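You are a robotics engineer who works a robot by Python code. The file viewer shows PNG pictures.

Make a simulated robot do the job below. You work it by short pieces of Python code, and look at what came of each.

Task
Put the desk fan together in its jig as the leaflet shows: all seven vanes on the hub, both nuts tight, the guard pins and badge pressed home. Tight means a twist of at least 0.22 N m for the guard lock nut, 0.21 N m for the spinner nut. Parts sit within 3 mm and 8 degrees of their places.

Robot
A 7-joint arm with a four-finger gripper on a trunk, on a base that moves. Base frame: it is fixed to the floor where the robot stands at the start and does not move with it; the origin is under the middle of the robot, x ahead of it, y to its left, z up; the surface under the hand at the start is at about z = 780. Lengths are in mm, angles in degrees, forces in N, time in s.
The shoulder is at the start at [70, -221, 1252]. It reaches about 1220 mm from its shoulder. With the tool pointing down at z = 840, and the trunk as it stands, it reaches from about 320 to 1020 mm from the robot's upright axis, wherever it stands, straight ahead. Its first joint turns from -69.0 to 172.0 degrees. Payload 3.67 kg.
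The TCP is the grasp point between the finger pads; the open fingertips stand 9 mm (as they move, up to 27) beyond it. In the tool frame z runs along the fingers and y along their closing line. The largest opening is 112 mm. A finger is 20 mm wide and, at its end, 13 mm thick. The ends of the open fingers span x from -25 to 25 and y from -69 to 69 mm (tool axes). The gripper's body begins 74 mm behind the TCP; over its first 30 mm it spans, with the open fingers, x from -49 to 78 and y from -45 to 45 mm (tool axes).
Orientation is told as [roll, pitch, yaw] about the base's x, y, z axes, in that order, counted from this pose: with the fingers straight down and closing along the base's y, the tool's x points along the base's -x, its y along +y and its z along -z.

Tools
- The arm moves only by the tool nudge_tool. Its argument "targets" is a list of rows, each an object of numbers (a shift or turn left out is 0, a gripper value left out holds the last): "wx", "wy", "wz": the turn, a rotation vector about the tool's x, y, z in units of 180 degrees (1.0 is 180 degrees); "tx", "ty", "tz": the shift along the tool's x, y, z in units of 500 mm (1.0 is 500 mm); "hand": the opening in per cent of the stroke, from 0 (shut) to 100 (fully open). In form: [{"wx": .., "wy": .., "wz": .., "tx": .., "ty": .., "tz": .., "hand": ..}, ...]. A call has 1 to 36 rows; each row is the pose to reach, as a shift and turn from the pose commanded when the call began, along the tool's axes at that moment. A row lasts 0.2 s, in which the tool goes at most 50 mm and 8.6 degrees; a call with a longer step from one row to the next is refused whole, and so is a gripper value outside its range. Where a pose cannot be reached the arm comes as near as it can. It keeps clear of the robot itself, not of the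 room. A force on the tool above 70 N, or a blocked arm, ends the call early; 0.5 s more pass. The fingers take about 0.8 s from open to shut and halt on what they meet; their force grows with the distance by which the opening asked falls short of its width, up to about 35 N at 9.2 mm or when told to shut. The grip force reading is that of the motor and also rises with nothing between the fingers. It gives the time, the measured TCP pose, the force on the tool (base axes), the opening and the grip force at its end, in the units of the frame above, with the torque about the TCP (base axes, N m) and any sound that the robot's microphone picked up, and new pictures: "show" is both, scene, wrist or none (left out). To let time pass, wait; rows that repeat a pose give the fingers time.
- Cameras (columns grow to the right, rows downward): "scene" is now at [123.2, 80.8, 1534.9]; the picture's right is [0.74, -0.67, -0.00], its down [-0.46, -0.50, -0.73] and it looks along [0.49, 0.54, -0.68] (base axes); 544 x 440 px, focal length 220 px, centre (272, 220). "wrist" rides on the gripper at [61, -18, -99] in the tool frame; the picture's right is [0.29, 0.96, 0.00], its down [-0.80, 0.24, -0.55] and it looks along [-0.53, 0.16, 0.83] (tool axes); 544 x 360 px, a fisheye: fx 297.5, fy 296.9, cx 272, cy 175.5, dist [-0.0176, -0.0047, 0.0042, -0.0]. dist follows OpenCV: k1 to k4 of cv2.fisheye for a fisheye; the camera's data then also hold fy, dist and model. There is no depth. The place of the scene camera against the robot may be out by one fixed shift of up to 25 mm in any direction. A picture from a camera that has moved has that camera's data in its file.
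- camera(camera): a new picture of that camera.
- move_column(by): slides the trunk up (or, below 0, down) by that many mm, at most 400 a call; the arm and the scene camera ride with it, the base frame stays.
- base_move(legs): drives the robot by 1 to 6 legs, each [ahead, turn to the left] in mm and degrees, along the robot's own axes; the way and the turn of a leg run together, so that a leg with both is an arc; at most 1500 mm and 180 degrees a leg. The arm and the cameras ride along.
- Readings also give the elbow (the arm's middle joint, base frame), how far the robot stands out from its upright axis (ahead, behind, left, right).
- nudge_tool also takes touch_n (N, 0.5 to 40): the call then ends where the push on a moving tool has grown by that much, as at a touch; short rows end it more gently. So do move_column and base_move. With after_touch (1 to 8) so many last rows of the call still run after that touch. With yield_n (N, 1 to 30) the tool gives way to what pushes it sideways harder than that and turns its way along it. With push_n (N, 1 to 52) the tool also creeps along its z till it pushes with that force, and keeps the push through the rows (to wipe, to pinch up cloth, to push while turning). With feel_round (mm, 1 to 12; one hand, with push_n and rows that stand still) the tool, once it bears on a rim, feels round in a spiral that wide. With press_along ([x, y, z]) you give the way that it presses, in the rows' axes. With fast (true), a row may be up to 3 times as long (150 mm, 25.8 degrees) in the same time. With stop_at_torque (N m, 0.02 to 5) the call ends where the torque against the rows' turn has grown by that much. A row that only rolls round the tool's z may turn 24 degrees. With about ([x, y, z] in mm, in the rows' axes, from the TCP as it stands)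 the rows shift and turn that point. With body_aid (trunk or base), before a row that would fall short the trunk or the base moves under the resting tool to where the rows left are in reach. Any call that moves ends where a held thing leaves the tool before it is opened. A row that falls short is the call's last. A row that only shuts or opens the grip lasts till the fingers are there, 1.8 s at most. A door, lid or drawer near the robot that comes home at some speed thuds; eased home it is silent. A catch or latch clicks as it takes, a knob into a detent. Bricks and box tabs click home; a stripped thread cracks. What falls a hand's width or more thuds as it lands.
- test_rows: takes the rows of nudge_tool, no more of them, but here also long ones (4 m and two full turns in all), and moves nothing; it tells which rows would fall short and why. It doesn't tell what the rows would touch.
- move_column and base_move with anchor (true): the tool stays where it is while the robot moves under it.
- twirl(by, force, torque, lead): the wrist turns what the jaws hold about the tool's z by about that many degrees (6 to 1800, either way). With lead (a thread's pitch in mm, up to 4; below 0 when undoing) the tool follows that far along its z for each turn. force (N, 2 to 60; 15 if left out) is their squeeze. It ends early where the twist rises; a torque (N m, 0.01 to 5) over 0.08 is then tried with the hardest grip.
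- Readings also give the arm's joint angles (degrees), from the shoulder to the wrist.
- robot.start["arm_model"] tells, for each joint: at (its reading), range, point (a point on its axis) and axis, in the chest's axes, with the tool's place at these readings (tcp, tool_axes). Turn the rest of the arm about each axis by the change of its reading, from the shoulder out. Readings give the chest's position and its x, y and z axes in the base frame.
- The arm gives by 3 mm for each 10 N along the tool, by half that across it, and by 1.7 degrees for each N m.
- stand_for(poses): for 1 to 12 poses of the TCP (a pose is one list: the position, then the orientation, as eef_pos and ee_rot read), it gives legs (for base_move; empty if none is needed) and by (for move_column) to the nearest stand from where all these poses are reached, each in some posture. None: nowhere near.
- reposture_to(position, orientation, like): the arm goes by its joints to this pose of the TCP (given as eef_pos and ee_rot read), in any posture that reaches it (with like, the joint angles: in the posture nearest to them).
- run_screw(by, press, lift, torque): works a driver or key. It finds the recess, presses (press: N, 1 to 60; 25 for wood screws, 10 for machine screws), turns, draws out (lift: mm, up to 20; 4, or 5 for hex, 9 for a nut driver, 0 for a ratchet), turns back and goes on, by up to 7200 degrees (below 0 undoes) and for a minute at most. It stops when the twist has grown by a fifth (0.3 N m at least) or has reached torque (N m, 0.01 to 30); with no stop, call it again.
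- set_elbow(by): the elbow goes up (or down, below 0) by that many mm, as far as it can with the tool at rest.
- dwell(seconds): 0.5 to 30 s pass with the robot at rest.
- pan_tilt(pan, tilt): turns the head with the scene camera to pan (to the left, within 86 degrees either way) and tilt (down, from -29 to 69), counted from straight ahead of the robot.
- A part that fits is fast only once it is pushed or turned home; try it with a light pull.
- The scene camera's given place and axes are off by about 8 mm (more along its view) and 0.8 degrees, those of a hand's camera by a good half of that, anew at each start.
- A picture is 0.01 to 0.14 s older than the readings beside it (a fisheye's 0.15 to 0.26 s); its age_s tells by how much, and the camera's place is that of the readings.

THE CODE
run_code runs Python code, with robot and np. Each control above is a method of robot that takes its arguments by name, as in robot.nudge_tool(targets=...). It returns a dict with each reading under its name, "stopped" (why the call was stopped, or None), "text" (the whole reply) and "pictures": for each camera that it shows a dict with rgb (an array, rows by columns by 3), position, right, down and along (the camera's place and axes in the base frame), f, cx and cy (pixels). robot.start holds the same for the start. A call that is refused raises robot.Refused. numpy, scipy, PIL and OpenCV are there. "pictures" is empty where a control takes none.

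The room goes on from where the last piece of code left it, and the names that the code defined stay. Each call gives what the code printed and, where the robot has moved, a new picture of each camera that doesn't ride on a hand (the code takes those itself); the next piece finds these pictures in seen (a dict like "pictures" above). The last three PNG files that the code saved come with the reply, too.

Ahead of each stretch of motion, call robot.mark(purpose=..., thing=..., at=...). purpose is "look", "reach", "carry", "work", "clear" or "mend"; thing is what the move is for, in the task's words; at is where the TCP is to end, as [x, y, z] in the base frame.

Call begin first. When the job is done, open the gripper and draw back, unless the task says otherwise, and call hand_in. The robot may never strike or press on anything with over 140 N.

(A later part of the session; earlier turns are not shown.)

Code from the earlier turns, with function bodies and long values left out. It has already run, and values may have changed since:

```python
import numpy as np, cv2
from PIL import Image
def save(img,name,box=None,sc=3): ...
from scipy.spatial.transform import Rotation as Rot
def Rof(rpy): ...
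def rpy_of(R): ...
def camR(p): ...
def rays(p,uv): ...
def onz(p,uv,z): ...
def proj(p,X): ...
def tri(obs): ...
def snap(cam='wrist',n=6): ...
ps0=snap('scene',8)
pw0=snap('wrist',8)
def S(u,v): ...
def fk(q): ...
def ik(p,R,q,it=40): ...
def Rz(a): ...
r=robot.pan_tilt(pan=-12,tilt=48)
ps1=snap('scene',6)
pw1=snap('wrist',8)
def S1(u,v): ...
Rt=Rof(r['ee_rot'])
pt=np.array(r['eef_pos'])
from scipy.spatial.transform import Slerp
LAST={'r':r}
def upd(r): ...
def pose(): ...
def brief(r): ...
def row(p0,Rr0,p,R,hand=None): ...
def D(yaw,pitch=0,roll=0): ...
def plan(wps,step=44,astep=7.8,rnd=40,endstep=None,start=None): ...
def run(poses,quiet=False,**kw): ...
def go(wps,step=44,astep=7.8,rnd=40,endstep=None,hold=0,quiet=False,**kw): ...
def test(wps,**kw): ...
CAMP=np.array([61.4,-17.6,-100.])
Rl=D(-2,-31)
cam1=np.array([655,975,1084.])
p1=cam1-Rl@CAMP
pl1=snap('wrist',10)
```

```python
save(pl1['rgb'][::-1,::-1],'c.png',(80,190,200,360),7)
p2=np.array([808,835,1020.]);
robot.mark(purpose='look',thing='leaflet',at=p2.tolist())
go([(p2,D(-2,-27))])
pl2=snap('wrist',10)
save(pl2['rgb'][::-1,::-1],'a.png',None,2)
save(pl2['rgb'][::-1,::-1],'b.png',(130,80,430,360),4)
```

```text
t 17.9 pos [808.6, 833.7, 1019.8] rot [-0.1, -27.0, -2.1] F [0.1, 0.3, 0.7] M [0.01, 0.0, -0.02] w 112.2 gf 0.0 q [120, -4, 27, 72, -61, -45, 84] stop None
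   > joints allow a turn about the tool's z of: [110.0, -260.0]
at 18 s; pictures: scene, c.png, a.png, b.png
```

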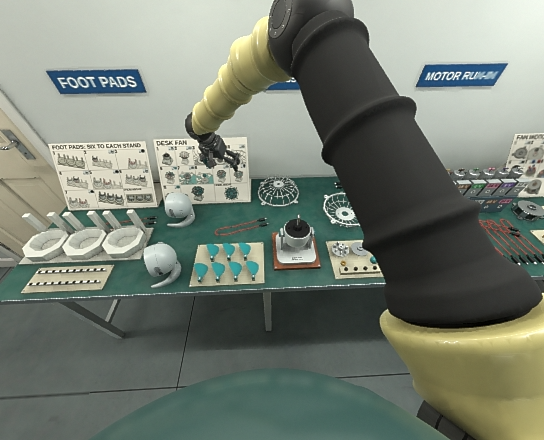

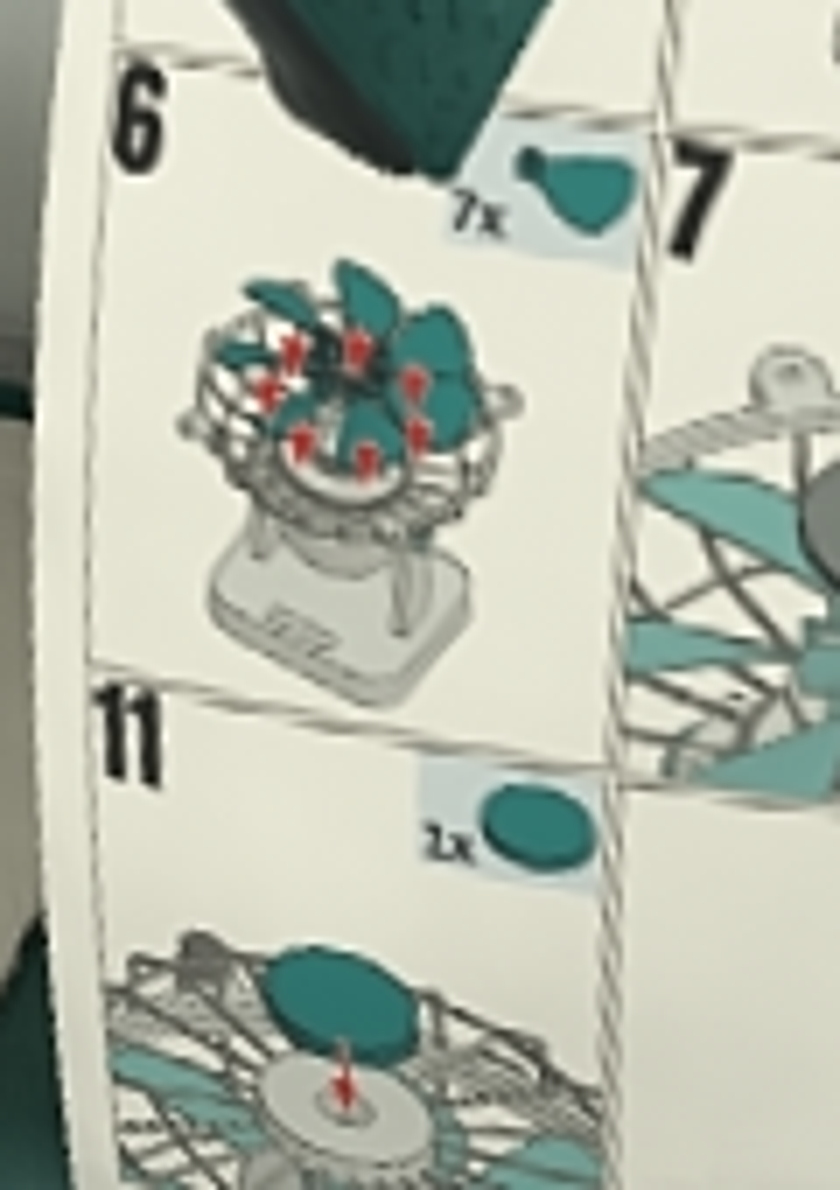

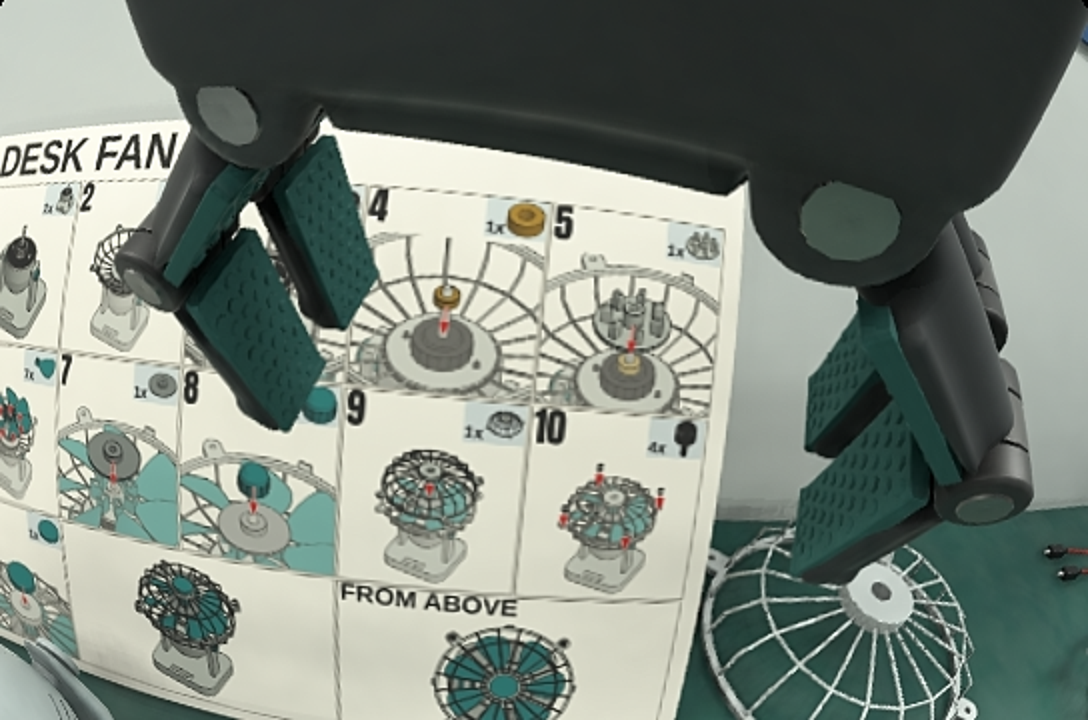

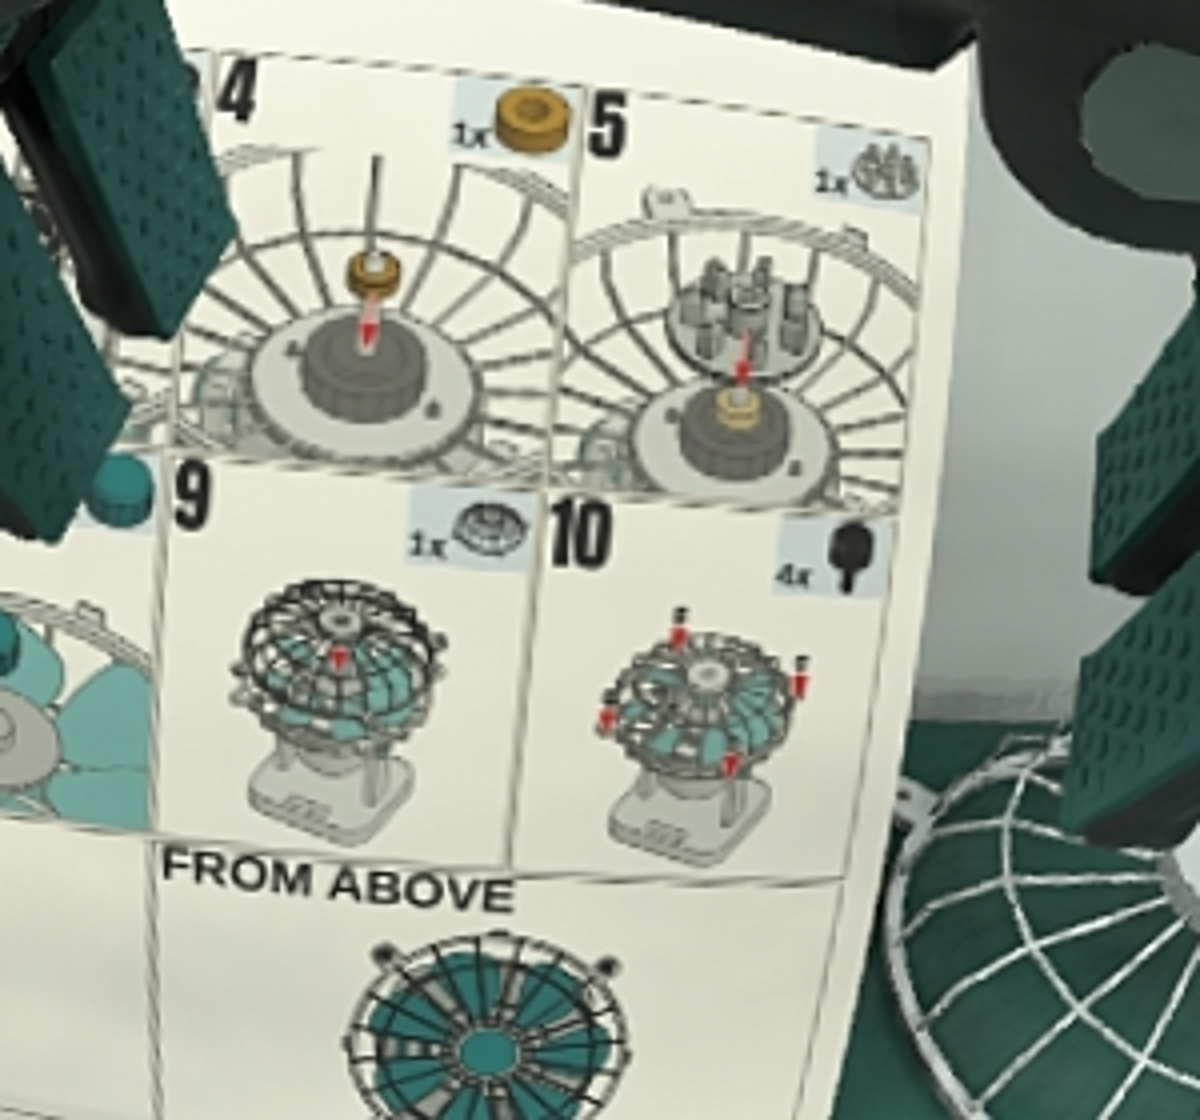

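```python
p3=np.array([575,492,1050.])
robot.mark(purpose='look',thing='motor pegs and shaft in the jig',at=p3.tolist())
go([((700,700,1065),D(5,-12)),(p3,D(15))],rnd=80)
VIEWS={}
def look(name,n=8):
    p=snap('wrist',n); pt,Rt=pose(); p['tcp']=pt;p['Rt']=Rt;p['w']=LAST['r']['gripper_width']; VIEWS[name]=p; return p
for nm,p,rr in [('w0',pw0,([517.1,151.2,1092.3],[.1,.1,0])),('w1',pw1,([336.0,782.7,1092.3],[0,0,24.5])),('l1',pl1,([759.7,988.8,1029.9],[0,-31.2,-1.8])),('l2',pl2,([808.6,833.7,1019.8],[-.1,-27,-2.1]))]:
    p['tcp']=np.array(rr[0]);p['Rt']=Rof(rr[1]);VIEWS[nm]=p
pj=look('j1')
def show(p,name,box=None,sc=2,marks=None,lines=None,grid=True,gamma=1):
    img=p['rgb']; 
    if gamma!=1: img=(255*(img/255.)**gamma).astype(np.uint8)
    if box is None: box=(0,0,img.shape[1],img.shape[0])
    box=[int(b) for b in box]
    im=np.array(Image.fromarray(img).crop(box).resize(((box[2]-box[0])*sc,(box[3]-box[1])*sc),Image.BICUBIC))
    T=lambda uv:((np.array(uv)-box[:2]+.5)*sc-.5)
    if grid:
        st=10 if sc>=6 else (20 if sc>=3 else 50)
        for u in range((box[0]//st+1)*st,box[2],st):
            x=int(round(T((u,0))[0]));cv2.line(im,(x,0),(x,8),(255,255,0),1);cv2.putText(im,str(u),(x-12,20),0,.4,(255,60,60),1,cv2.LINE_AA)
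        for v in range((box[1]//st+1)*st,box[3],st):
            y=int(round(T((0,v))[1]));cv2.line(im,(0,y),(8,y),(255,255,0),1);cv2.putText(im,str(v),(10,y+4),0,.4,(255,60,60),1,cv2.LINE_AA)
    for uv in (marks if marks is not None else []):
        x,y=np.round(T(uv)).astype(int);cv2.drawMarker(im,(int(x),int(y)),(255,0,0),cv2.MARKER_CROSS,9,1)
    for L in (lines or []):
        cv2.polylines(im,[np.round(T(L)*16).astype(np.int32)],False,(255,0,255),1,cv2.LINE_AA,4)
    Image.fromarray(im).save(name)
show(pj,'a.png'); show(pj,'b.png',(170,60,370,270),5,gamma=.6)
```

```text
t 21.0 pos [574.8, 491.9, 1049.2] rot [0.2, 0.1, 15.0] F [0.4, 0.4, -0.5] M [0.01, -0.03, 0.02] w 112.2 gf 0.0 q [142, 32, 24, 123, -60, -47, 62] stop None
   > joints allow a turn about the tool's z of: [190.0, -240.0]
at 21 s; pictures: scene, a.png, b.png
```

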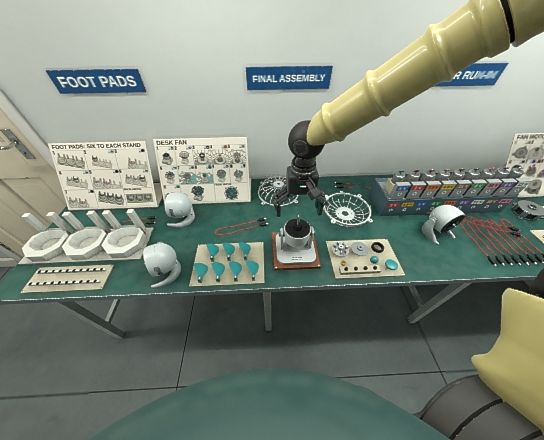

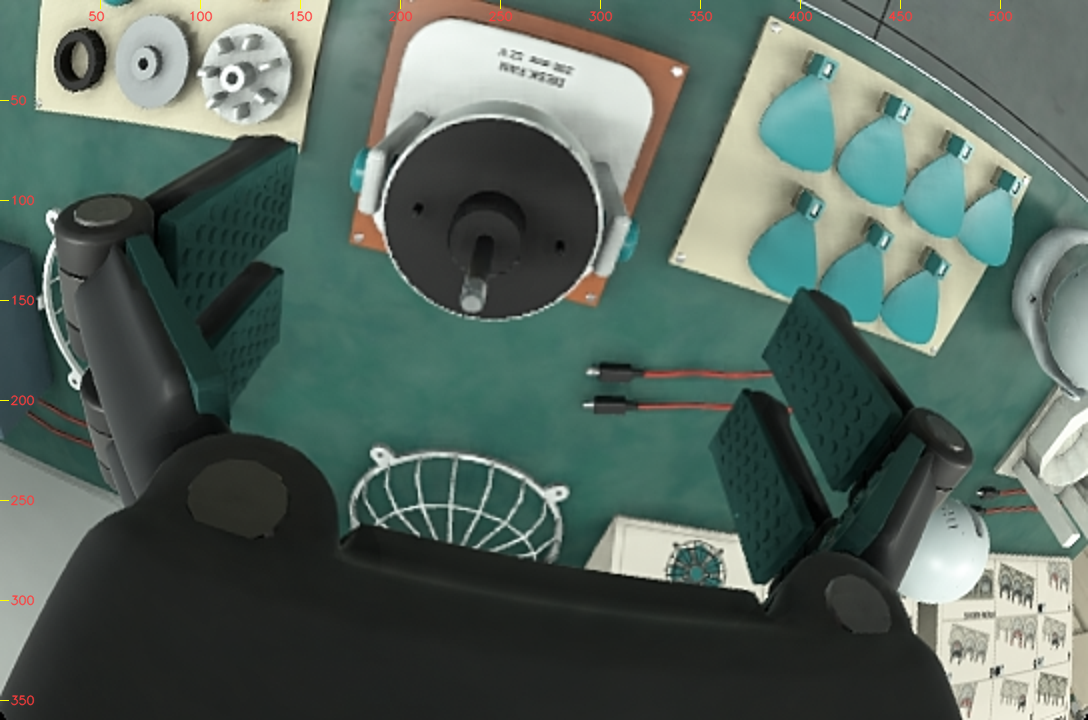

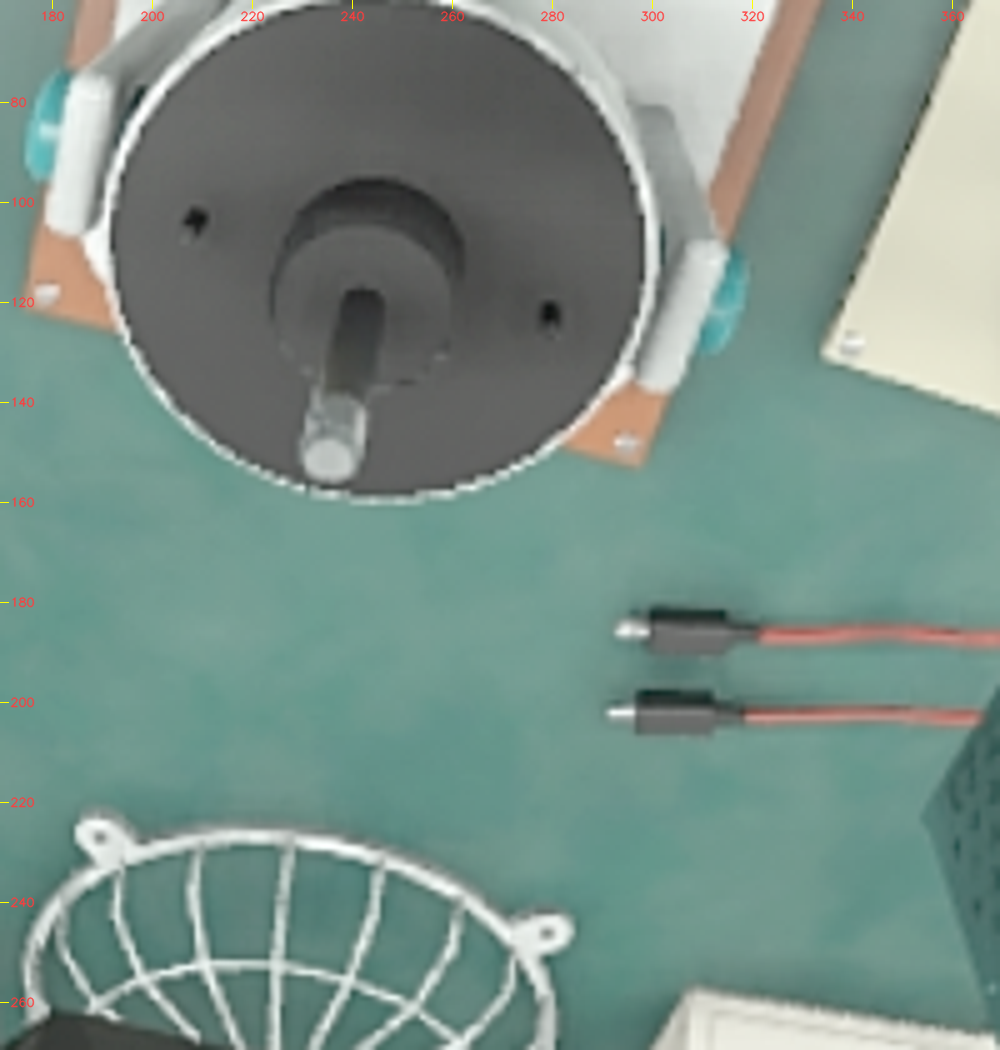

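```python
p4=np.array([825,275,965.])
robot.mark(purpose='reach',thing='rear guard',at=p4.tolist())
go([((680,400,1050),D(12)),(p4,D(5))],rnd=80)
pg=look('g1')
show(pg,'a.png'); show(pg,'b.png',(120,10,400,250),4)
```

```text
t 23.6 pos [826.5, 275.5, 965.7] rot [0.0, 0.1, 5.3] F [0.0, -0.1, -0.7] M [-0.01, 0.0, 0.03] w 112.2 gf 0.0 q [131, 48, 17, 92, -59, -53, 36] stop None
   > joints allow a turn about the tool's z of: [220.0, -210.0]
at 24 s; pictures: scene, a.png, b.png
```

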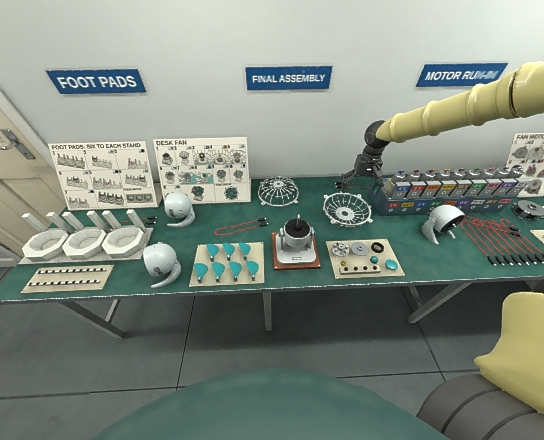

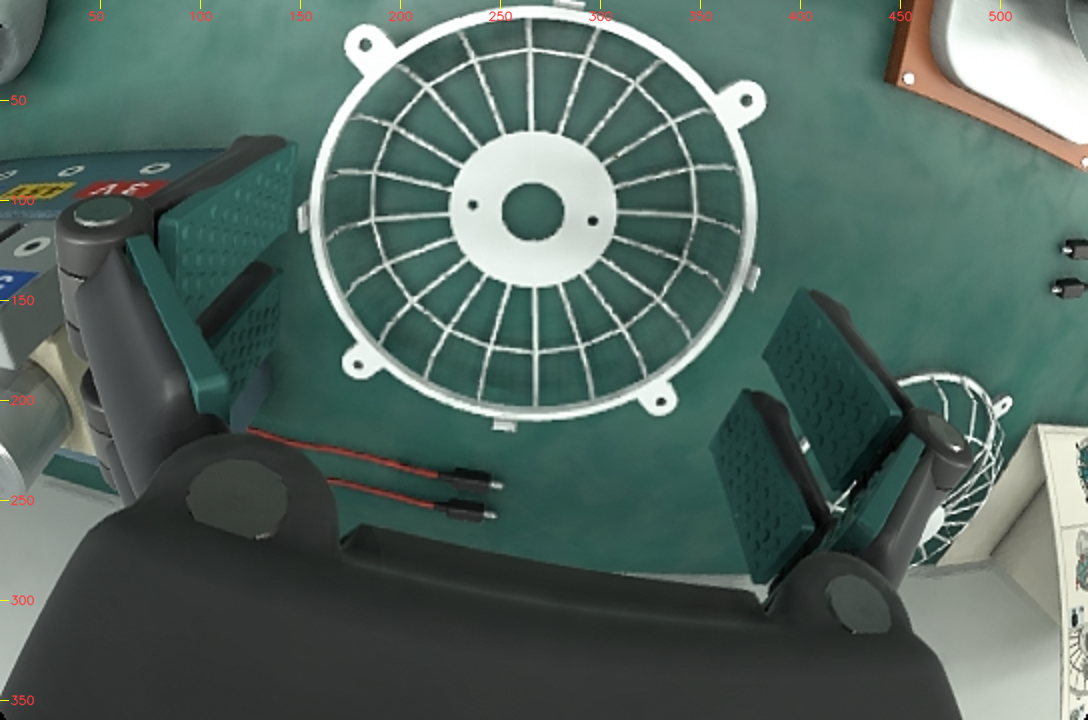

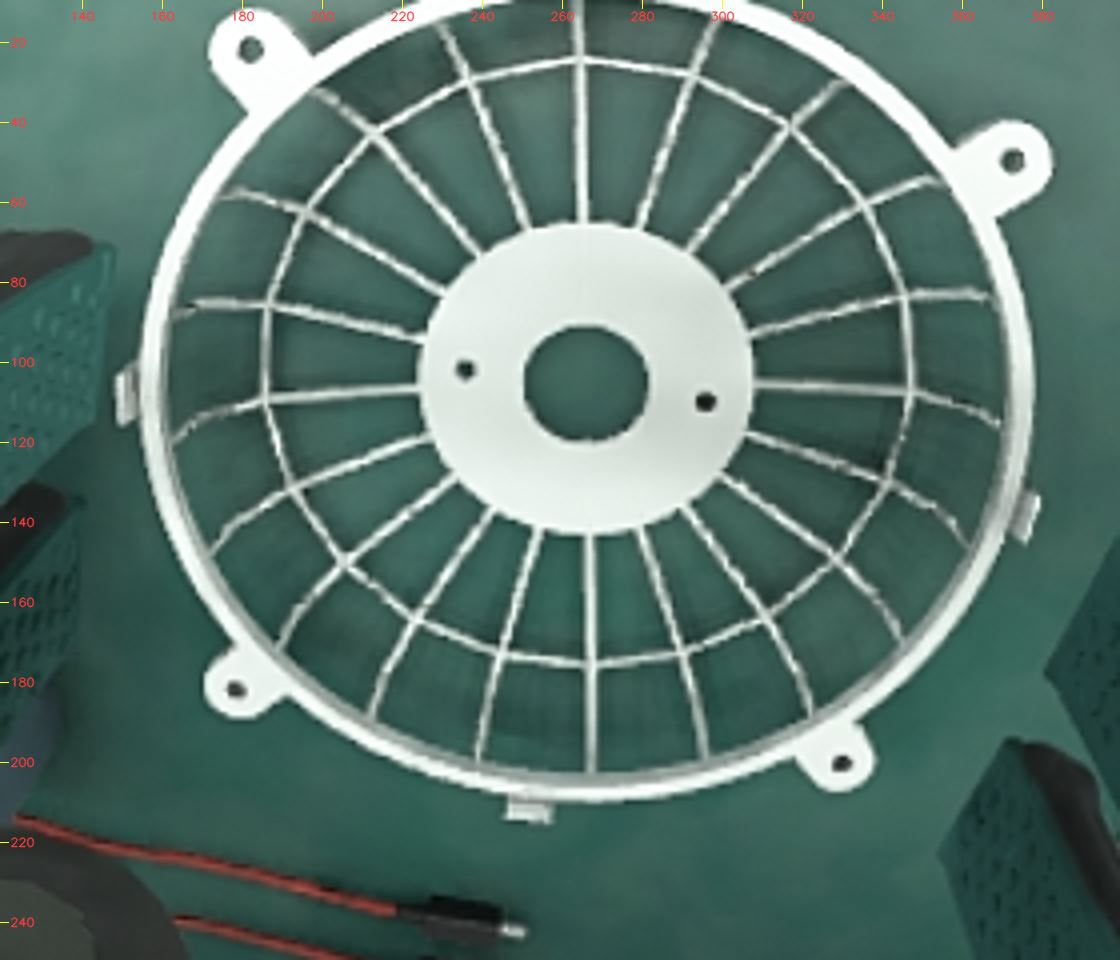

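```python
for n,p in VIEWS.items():
    print(n,np.round(p['Rt'].T@(p['position']-p['tcp']),2).tolist(),np.round(Rot.from_matrix(p['Rt'].T@camR(p)).as_rotvec(degrees=True),2).tolist())
CAMP0=np.mean([p['Rt'].T@(p['position']-p['tcp']) for p in VIEWS.values()],0)
CAMR0=Rot.from_matrix([p['Rt'].T@camR(p) for p in VIEWS.values()]).mean().as_matrix()
def toolcam(cp=CAMP0,cr=CAMR0):
    return dict(position=cp,right=cr[:,0],down=cr[:,1],along=cr[:,2],f=297.5,fy=296.9,cx=272.,cy=175.5,dist=pw0['dist'],model='fisheye')
tc=toolcam()
pts=np.array([[x,y,9] for y in(-56.1,56.1) for x in (25,5,-5,-25)])
uv=proj(tc,pts);print(uv)
show(pl1,'a.png',(70,55,170,200),8,marks=uv,gamma=.6)
show(pl1,'b.png',(340,130,460,300),7,marks=uv,gamma=.6)
```

```text
w0 [61.97, -17.43, -99.82] [-28.97, -21.58, 70.94]
w1 [61.43, -17.61, -100.0] [-28.95, -21.35, 71.05]
l1 [58.6, -19.31, -100.03] [-28.79, -21.42, 71.05]
l2 [61.57, -17.83, -98.57] [-28.78, -21.43, 71.11]
j1 [59.74, -17.55, -100.06] [-28.68, -21.5, 71.04]
g1 [60.47, -17.71, -99.19] [-28.85, -21.51, 71.14]
[[151.3  70.4]
 [145.6 115.8]
 [143.7 136.4]
 [141.4 173.5]
 [409.1 144. ]
 [389.1 179.7]
 [379.5 196.1]
 [361.3 225.4]]
at 24 s; pictures: a.png, b.png
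```

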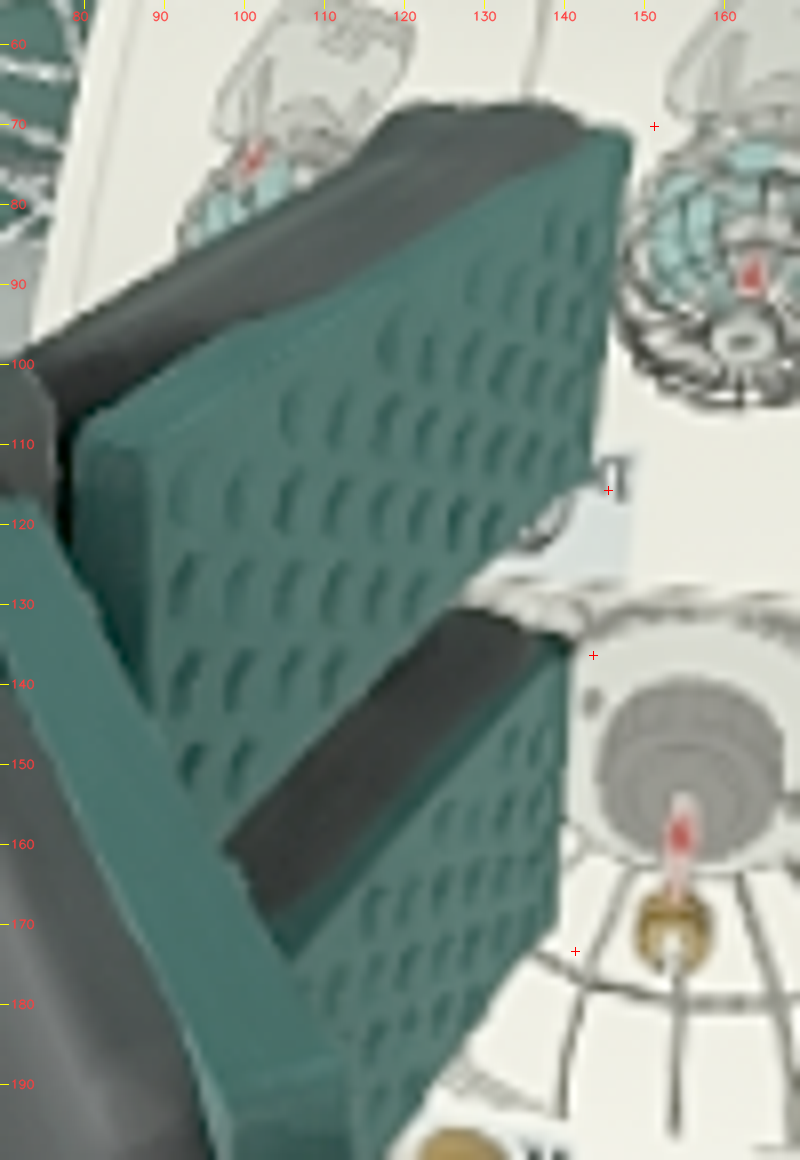

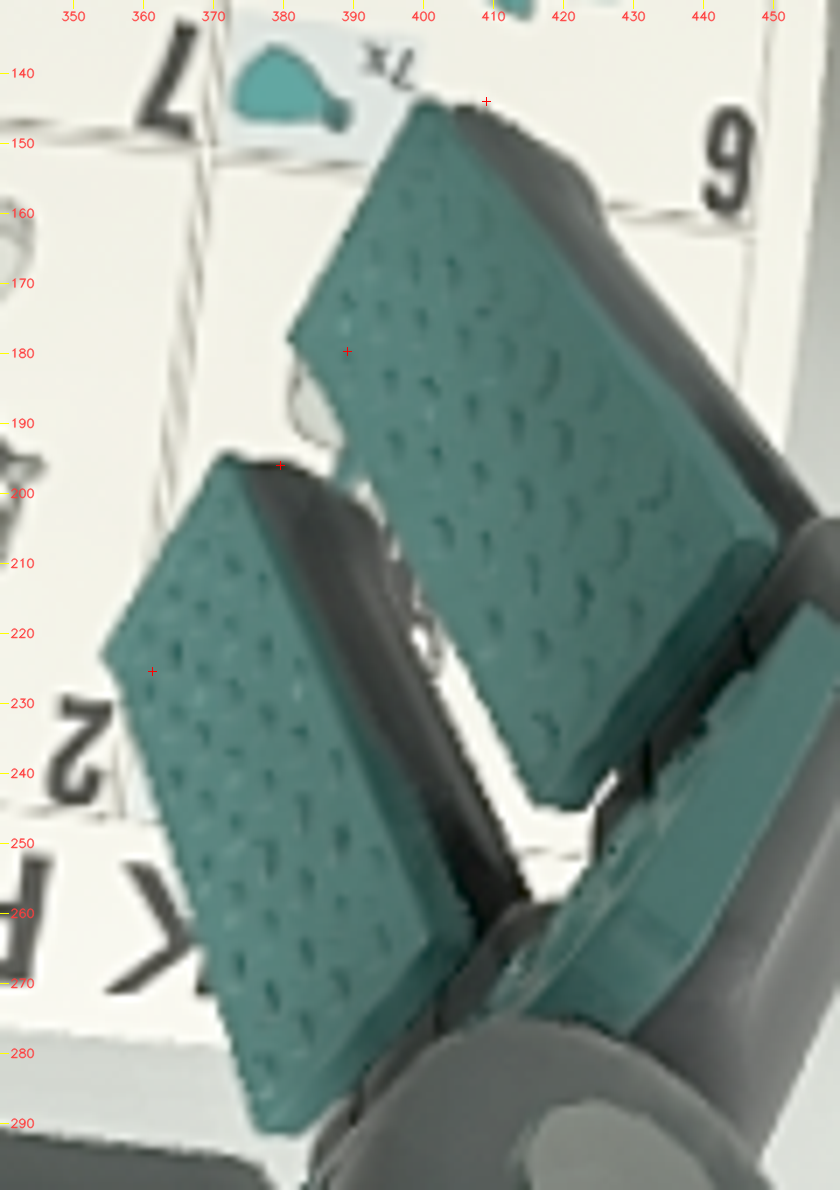

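```python
c=robot.camera(camera='wrist'); print({k:v for k,v in c.items() if k!='pictures'})
for i in range(3):
    p=robot.camera(camera='wrist')['pictures']['wrist']; print(p['position'],p['along'].tolist())
def blob(p,uv,rad=3.5,dark=True,it=4):
    g=p['rgb'].astype(float).mean(2); u,v=uv
    for _ in range(it):
        x0,y0=int(round(u))-int(rad)-2,int(round(v))-int(rad)-2; n=2*int(rad)+5
        ys,xs=np.mgrid[y0:y0+n,x0:x0+n]; ok=(xs>=0)&(ys>=0)&(xs<g.shape[1])&(ys<g.shape[0])
        G=g[np.clip(ys,0,g.shape[0]-1),np.clip(xs,0,g.shape[1]-1)]
        d=np.hypot(xs-u,ys-v); m=np.clip(rad+.5-d,0,1)*ok
        if not dark:G=-G
        lo=G[m>0].min(); hi=np.median(G[(d>rad-1)&(d<rad+.5)])
        w=np.clip((hi-G)/(hi-lo+1e-6)-.25,0,.6)*m
        u,v=(w*xs).sum()/w.sum(),(w*ys).sum()/w.sum()
    return np.array([u,v])
def sheet(items,name,h=12,sc=8,cols=6,gamma=1):
    tiles=[]
    for lab,p,uv in items:
        u,v=int(round(uv[0])),int(round(uv[1]))
        img=(255*(p['rgb']/255.)**gamma).astype(np.uint8)
        t=np.array(Image.fromarray(img).crop((u-h,v-h,u+h+1,v+h+1)).resize(((2*h+1)*sc,)*2,Image.BICUBIC))
        x,y=((np.array(uv)-[u-h,v-h]+.5)*sc-.5).round().astype(int)
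        cv2.drawMarker(t,(int(x),int(y)),(255,0,0),cv2.MARKER_CROSS,11,1);cv2.putText(t,lab,(2,12),0,.45,(255,0,255),1,cv2.LINE_AA);tiles.append(t)
    while len(tiles)%cols:tiles.append(tiles[0]*0)
    Image.fromarray(np.vstack([np.hstack(tiles[i:i+cols]) for i in range(0,len(tiles),cols)])).save(name)
raw=[('gA','g1',182,22,4,1),('gB','g1',372.7,49.5,4,1),('gC','g1',330,200.3,3.5,1),('gD','g1',178.3,182,3.5,1),('gp1','g1',235.7,102,4,1),('gp2','g1',295.7,109.8,4,1),
('gA','w0',242.5,225,2.5,1),('gB','w0',336,228,2.5,1),('gC','w0',320,282,2,1),('gp1','w0',271,243,2.5,1),('gp2','w0',300,244,2.5,1),
('gB','j1',26,108,2,1),('gC','j1',37,190,2,1),
('jFL','j1',338.5,35,4,0),('jBL','j1',294.7,148,4,0),('jBR','j1',178.5,118.5,4,0),('jBR','g1',454,39,4,0),('jFR','w0',408,122,3,0),('jFL','w0',483,131,3,0),('jFR','w1',18,29,3,0),('jFL','w1',82,51,3,0),
('vFR','w1',118,27,4,0),('vFL','w1',277,92,4,0),('vBL','w1',231,181,3,1),('vFR','j1',388,13.5,4,0),('vBR','j1',340,128,4,0),('vFL','j1',513,90,3,0),('vBL','j1',465,174,3,0),
('fR','j1',189.5,227,2.5,1),('fL','j1',279,246,2.5,1),('fL','g1',501,202,2,1),('fR','l2',60,5,2.5,1),('fc','l2',102.5,64,6,1),('fc','l1',37,59,5,1)]
OBS=[(n,v,blob(VIEWS[v],(a,b),rad,bool(dk))) for n,v,a,b,rad,dk in raw]
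sheet([(n+' '+v,VIEWS[v],uv) for n,v,uv in OBS],'a.png',h=10,sc=8,cols=7)
```

```text
{'stopped': None, 'text': 'taken', 'taken': ''}
[ 768.1  252.3 1065. ] [0.5124, 0.2066, -0.8335]
[ 768.1  252.3 1065. ] [0.5124, 0.2066, -0.8335]
[ 768.1  252.3 1065. ] [0.5124, 0.2066, -0.8335]
at 24 s; pictures: a.png
```

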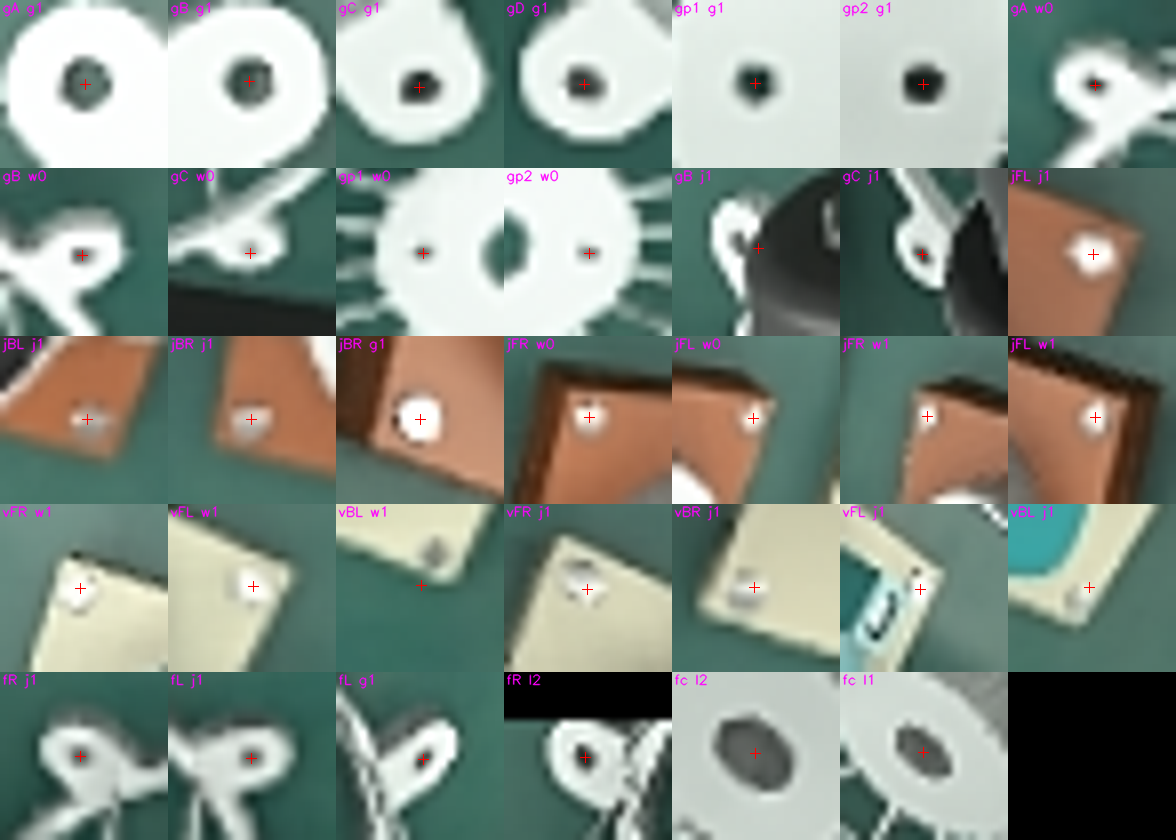

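```python
from scipy.optimize import least_squares
OBS=[o for o in OBS if not (o[0]=='gB' and o[1]=='j1') and o[0] not in('vBL','vBR')]
CAMP0=np.array([61.2,-17.7,-99.4])
FING=[((25,-1),(148.3,72.0)),((5,-1),(143.1,114.3)),((-5,-1),(140.8,135.3)),((-25,-1),(138.8,170.3)),((25,1),(399.3,143.8)),((5,1),(380.4,177.8)),((-5,1),(371.2,194.5)),((-25,1),(353.8,223.2))]
CAL=np.zeros(6)
def fix(p,cal=None):
    cal=CAL if cal is None else cal
    Rt=camR(p)@CAMR0.T; pt=np.array(p['position'])-Rt@CAMP0
    Rc=Rt@Rot.from_rotvec(cal[3:],degrees=True).as_matrix()@CAMR0
    q=dict(p);q.update(position=pt+Rt@(CAMP0+cal[:3]),right=Rc[:,0],down=Rc[:,1],along=Rc[:,2],tcp=pt,Rt=Rt);return q
def tcam(cal=None):
    cal=CAL if cal is None else cal
    return toolcam(CAMP0+cal[:3],Rot.from_rotvec(cal[3:],degrees=True).as_matrix()@CAMR0)
def BA(OBS,usef=True,verbose=True):
    names=sorted({o[0] for o in OBS if sum(1 for k in OBS if k[0]==o[0])>1}); ob=[o for o in OBS if o[0] in names]
    vs=sorted({o[1] for o in ob})
    X0=[tri([(VIEWS[v],uv) for n,v,uv in ob if n==k])[0] for k in names]
    def res(x,det=False):
        cal=x[:6];g=x[6:10];dv=x[10:10+6*len(vs)].reshape(-1,6);X=x[10+6*len(vs):].reshape(-1,3)
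        F={}
        for v,d in zip(vs,dv):
            q=fix(VIEWS[v],cal);Rc=Rot.from_rotvec(d[3:],degrees=True).as_matrix()@camR(q)
            q.update(position=q['position']+d[:3],right=Rc[:,0],down=Rc[:,1],along=Rc[:,2]);F[v]=q
        r1=np.array([proj(F[v],X[names.index(n)])-uv for n,v,uv in ob])
        tcx=tcam(cal)
        r2=np.array([proj(tcx,np.array([np.sign(a)*(g[0] if abs(a)>10 else g[1]),s*g[2],g[3]]))-uv for (a,s),uv in FING])
        if det:return r1,r2
        return np.r_[r1.ravel()/.3,r2.ravel()/.5*usef,cal[:3]/3,cal[3:]/.35,(g-[24.7,5,56.1,9])/[.5,.5,.5,.5],(dv/[.3,.3,.3,.04,.04,.04]).ravel()]
    x0=np.r_[CAL,24.7,5,56.1,9,np.zeros(6*len(vs)),np.ravel(X0)]
    s=least_squares(res,x0,loss='soft_l1');r1,r2=res(s.x,True)
    sd=np.sqrt(np.diag(np.linalg.inv(s.jac.T@s.jac)))
    print('cal',np.round(s.x[:6],2).tolist(),'sd',np.round(sd[:6],2).tolist(),'g',s.x[6:10],'rms',r1.std().round(2),r2.std().round(2))
    X=dict(zip(names,s.x[10+6*len(vs):].reshape(-1,3)))
    if verbose:
        for k in names: print(k,X[k],[(o[1],np.round(e,1).tolist()) for o,e in zip(ob,r1) if o[0]==k])
        print(dict(zip(vs,np.round(s.x[10:10+6*len(vs)].reshape(-1,6),2).tolist())))
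    return s.x[:6],X
c0,X=BA(OBS,False,False)
CAL,X=BA(OBS)
```

```text
cal [-2.21, -0.9, -2.85, 0.3, -0.25, -0.14] sd [3.12, 2.76, 3.6, 0.13, 0.19, 0.09] g [24.7  5.  56.1  9. ] rms 5.06 7.28
cal [1.7, 3.05, -3.23, 0.38, -0.24, -0.22] sd [0.53, 0.36, 1.01, 0.12, 0.16, 0.06] g [24.7  5.2 55.9  9. ] rms 5.09 0.21
fL [851.  681.2 784.4] [('j1', [-0.0, -0.3]), ('g1', [0.1, 0.2])]
fR [896.2 524.4 785.7] [('j1', [-0.0, 0.0]), ('l2', [0.0, -0.0])]
fc [946.9 628.4 842.8] [('l2', [0.0, 0.4]), ('l1', [-0.1, -1.1])]
gA [806.  190.1 823.2] [('g1', [-0.2, 0.0]), ('w0', [0.9, -0.1])]
gB [767.8 345.3 823.1] [('g1', [0.1, 0.0]), ('w0', [-0.2, -0.1])]
gC [843.1 318.  948.4] [('g1', [0.0, -0.3]), ('w0', [-9.7, 26.1]), ('j1', [0.2, 26.5])]
gp1 [871.6 257.  788.2] [('g1', [-0.1, 0.0]), ('w0', [0.4, -0.0])]
gp2 [857.2 315.9 788.2] [('g1', [0.0, 0.0]), ('w0', [-0.1, -0.0])]
jBR [711.1 431.2 791.8] [('j1', [-0.0, -0.1]), ('g1', [0.0, 0.0])]
jFL [510.2 547.4 792. ] [('j1', [0.2, -0.0]), ('w0', [-0.3, -0.0]), ('w1', [-0.1, 0.1])]
jFR [553.4 389.2 791.1] [('w0', [0.0, -0.1]), ('w1', [-0.0, 0.1])]
vFL [379.4 833.9 781.7] [('w1', [0.0, -0.2]), ('j1', [-0.0, 0.2])]
vFR [446.9 584.1 783.3] [('w1', [0.0, 0.6]), ('j1', [0.0, -0.4])]
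{'g1': [-0.13, -0.13, -0.02, 0.0, -0.0, -0.01], 'j1': [-0.1, 0.24, 0.04, 0.0, 0.02, 0.03], 'l1': [-0.16, -0.04, -0.11, 0.01, 0.02, -0.02], 'l2': [0.15, 0.05, 0.11, -0.0, -0.02, 0.01], 'w0': [0.09, -0.11, -0.05, -0.01, -0.01, -0.02], 'w1': [0.16, 0.03, 0.03, -0.0, -0.02, 0.02]}
at 24 s; pictures: none, as the robot has not moved
```

```python
for v in ['w0','j1','g1']: print(v,proj(fix(VIEWS[v]),np.array([[922.8,382.7,823],X['gB']])))
print([o for o in OBS if o[0]=='gC'])
OBS=[o for o in OBS if not (o[0]=='gC' and o[1]=='j1')]
CAL,X=BA(OBS)
```

```text
w0 [[319.1 281.3]
 [334.4 228.5]]
j1 [[106.8 215.2]
 [105.4 132.7]]
g1 [[329.3 199.1]
 [372.7  49.6]]
[('gC', 'g1', array([330. , 200.5])), ('gC', 'w0', array([319.8, 283.2])), ('gC', 'j1', array([ 36.8, 190.4]))]
cal [1.31, 3.19, -3.87, 0.44, 0.04, -0.2] sd [0.5, 0.35, 0.95, 0.11, 0.14, 0.06] g [24.7  5.2 56.1  9. ] rms 0.22 0.19
fL [849.8 680.1 784. ] [('j1', [-0.0, -0.0]), ('g1', [0.0, 0.0])]
fR [894.9 523.4 784.7] [('j1', [-0.0, 0.1]), ('l2', [0.0, -0.1])]
fc [945.4 628.3 842.5] [('l2', [0.0, 0.4]), ('l1', [-0.1, -1.0])]
gA [805.8 189.  821. ] [('g1', [-0.1, 0.0]), ('w0', [0.4, -0.1])]
gB [767.1 345.9 820.9] [('g1', [0.0, 0.0]), ('w0', [-0.0, -0.0])]
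gC [921.2 382.2 826.1] [('g1', [0.1, 0.0]), ('w0', [-0.3, -0.1])]
gp1 [872.1 256.7 784.6] [('g1', [-0.1, 0.0]), ('w0', [0.1, -0.0])]
gp2 [857.5 316.4 784.5] [('g1', [0.0, 0.0]), ('w0', [-0.1, -0.0])]
jBR [710.  430.7 792.4] [('j1', [0.1, 0.3]), ('g1', [-0.0, -0.2])]
jFL [508.9 546.7 792.2] [('j1', [0.2, -0.2]), ('w0', [-0.4, 0.1]), ('w1', [-0.0, 0.1])]
jFR [551.7 388.4 791.8] [('w0', [-0.0, 0.0]), ('w1', [0.0, -0.0])]
vFL [378.1 833.  782.1] [('w1', [0.0, -0.1]), ('j1', [-0.0, 0.1])]
vFR [445.6 583.4 783.8] [('w1', [0.0, 0.8]), ('j1', [0.0, -0.4])]
{'g1': [-0.05, -0.16, 0.06, -0.01, 0.0, 0.01], 'j1': [-0.16, 0.07, 0.09, 0.01, 0.01, 0.01], 'l1': [-0.16, -0.04, -0.11, 0.01, 0.02, -0.02], 'l2': [0.12, 0.05, 0.08, 0.0, -0.02, 0.01], 'w0': [0.07, -0.02, -0.15, -0.01, 0.0, -0.02], 'w1': [0.17, 0.1, 0.02, 0.01, -0.02, 0.02]}
at 24 s; pictures: none, as the robot has not moved
```

```python
def ortho(p,c,z,half,res=.25,name=None,gamma=1,marks=None,circ=None,yaw=0,tick=10):
    """top view: up = +x (turned by yaw), left = +y"""
    n=int(2*half/res); a=(np.arange(n)-(n-1)/2)*res
    A,B=np.meshgrid(-a,-a,indexing='ij'); Rr=Rz(yaw)
    Xw=np.stack([A.ravel(),B.ravel(),0*A.ravel()],1)@Rr.T+[c[0],c[1],z]
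    uv=proj(p,Xw).reshape(n,n,2).astype(np.float32)
    img=(255*(p['rgb']/255.)**gamma).astype(np.uint8)
    im=cv2.remap(img,uv[...,0],uv[...,1],cv2.INTER_CUBIC)
    def T(xy):
        d=Rr[:2,:2].T@(np.array(xy[:2])-np.array(c[:2]));return np.array([(n-1)/2-d[1]/res,(n-1)/2-d[0]/res])
    for k in range(-int(half//tick),int(half//tick)+1):
        x=int(round((n-1)/2-k*tick/res))
        cv2.line(im,(x,0),(x,6),(255,255,0),1);cv2.putText(im,str(k*tick),(x-10,18),0,.38,(255,60,60),1,cv2.LINE_AA)
        cv2.line(im,(0,x),(6,x),(255,255,0),1);cv2.putText(im,str(k*tick),(8,x+4),0,.38,(255,60,60),1,cv2.LINE_AA)
    for m in (marks if marks is not None else []):
        cv2.drawMarker(im,tuple(int(t) for t in np.round(T(m))),(255,0,0),cv2.MARKER_CROSS,11,1)
    for cc,rad in (circ or []):
        cv2.circle(im,tuple(int(t) for t in np.round(T(cc)*16)),int(rad/res*16),(255,0,255),1,cv2.LINE_AA,4)
    if name: Image.fromarray(im).save(name)
    return im
def circle(c,rad,z,n=72,a0=0,a1=360):
    t=np.radians(np.linspace(a0,a1,n+1));return np.stack([c[0]+rad*np.cos(t),c[1]+rad*np.sin(t),z+0*t],1)
G=fix(VIEWS['g1']);J1=fix(VIEWS['j1'])
ob={o[0]:o[2] for o in OBS if o[1]=='g1'}
for z in (820,822,824):
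    L=np.array([onz(G,ob[k],z) for k in('gA','gB','gC','gD')]);c=L.mean(0);print(z,c,np.linalg.norm(L-c,axis=1),np.degrees(np.arctan2(*(L-c)[:,1::-1].T)))
for z in (782,784):
    L=np.array([onz(G,ob[k],z) for k in('gp1','gp2')]);print(z,L.mean(0),np.linalg.norm(L[1]-L[0]),np.degrees(np.arctan2(*(L[1]-L[0])[1::-1])))
ortho(G,(864.5,286.5),823,130,.25,'a.png',circ=[((864.5,286.5),100),((864.5,286.5),95)],yaw=13.7,tick=20)
pa=blob(J1,(208.5,103.7),4);pb=blob(J1,(279.5,122.3),4);print(pa,pb)
for z in (900,910,915,920):
    L=np.array([onz(J1,k,z) for k in(pa,pb)]);print(z,L.mean(0),np.linalg.norm(L[1]-L[0]),np.degrees(np.arctan2(*(L[1]-L[0])[1::-1])))
print(tri([(J1,(235.3,151)),(fix(VIEWS['w0']),(490,247))]))
show(VIEWS['w0'],'b.png',(420,160,510,260),9,gamma=.6)
show(VIEWS['w1'],'c.png',(0,50,70,160),9,gamma=.6)
```

```text
820 [865.6 287.1 820. ] [114.7 114.9 114.9 115.3] [-121.4  148.9   58.8  -31.2]
822 [864.8 286.8 822. ] [113.8 114.  114.  114.4] [-121.4  148.9   58.8  -31.2]
824 [864.  286.6 824. ] [112.9 113.1 113.1 113.5] [-121.4  148.9   58.8  -31.2]
782 [865.8 287.1 782. ] 61.860046363750364 103.7843234736378
784 [865.1 286.8 784. ] 61.42876684827058 103.78432347363774
[208.9 103.5] [279.5 122.2]
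900 [616.9 491.1 900. ] 67.03621917157814 105.13355888120205
910 [613.1 489.9 910. ] 64.38836867915087 105.13355888120208
915 [611.2 489.4 915. ] 63.06444343293731 105.133558881202
920 [609.3 488.8 920. ] 61.74051818672372 105.13355888120208
(array([609.3, 488.9, 988.1]), [array([-0.4,  0.5]), array([ 0.1, -0.3])])
at 24 s; pictures: a.png, b.png, c.png
```

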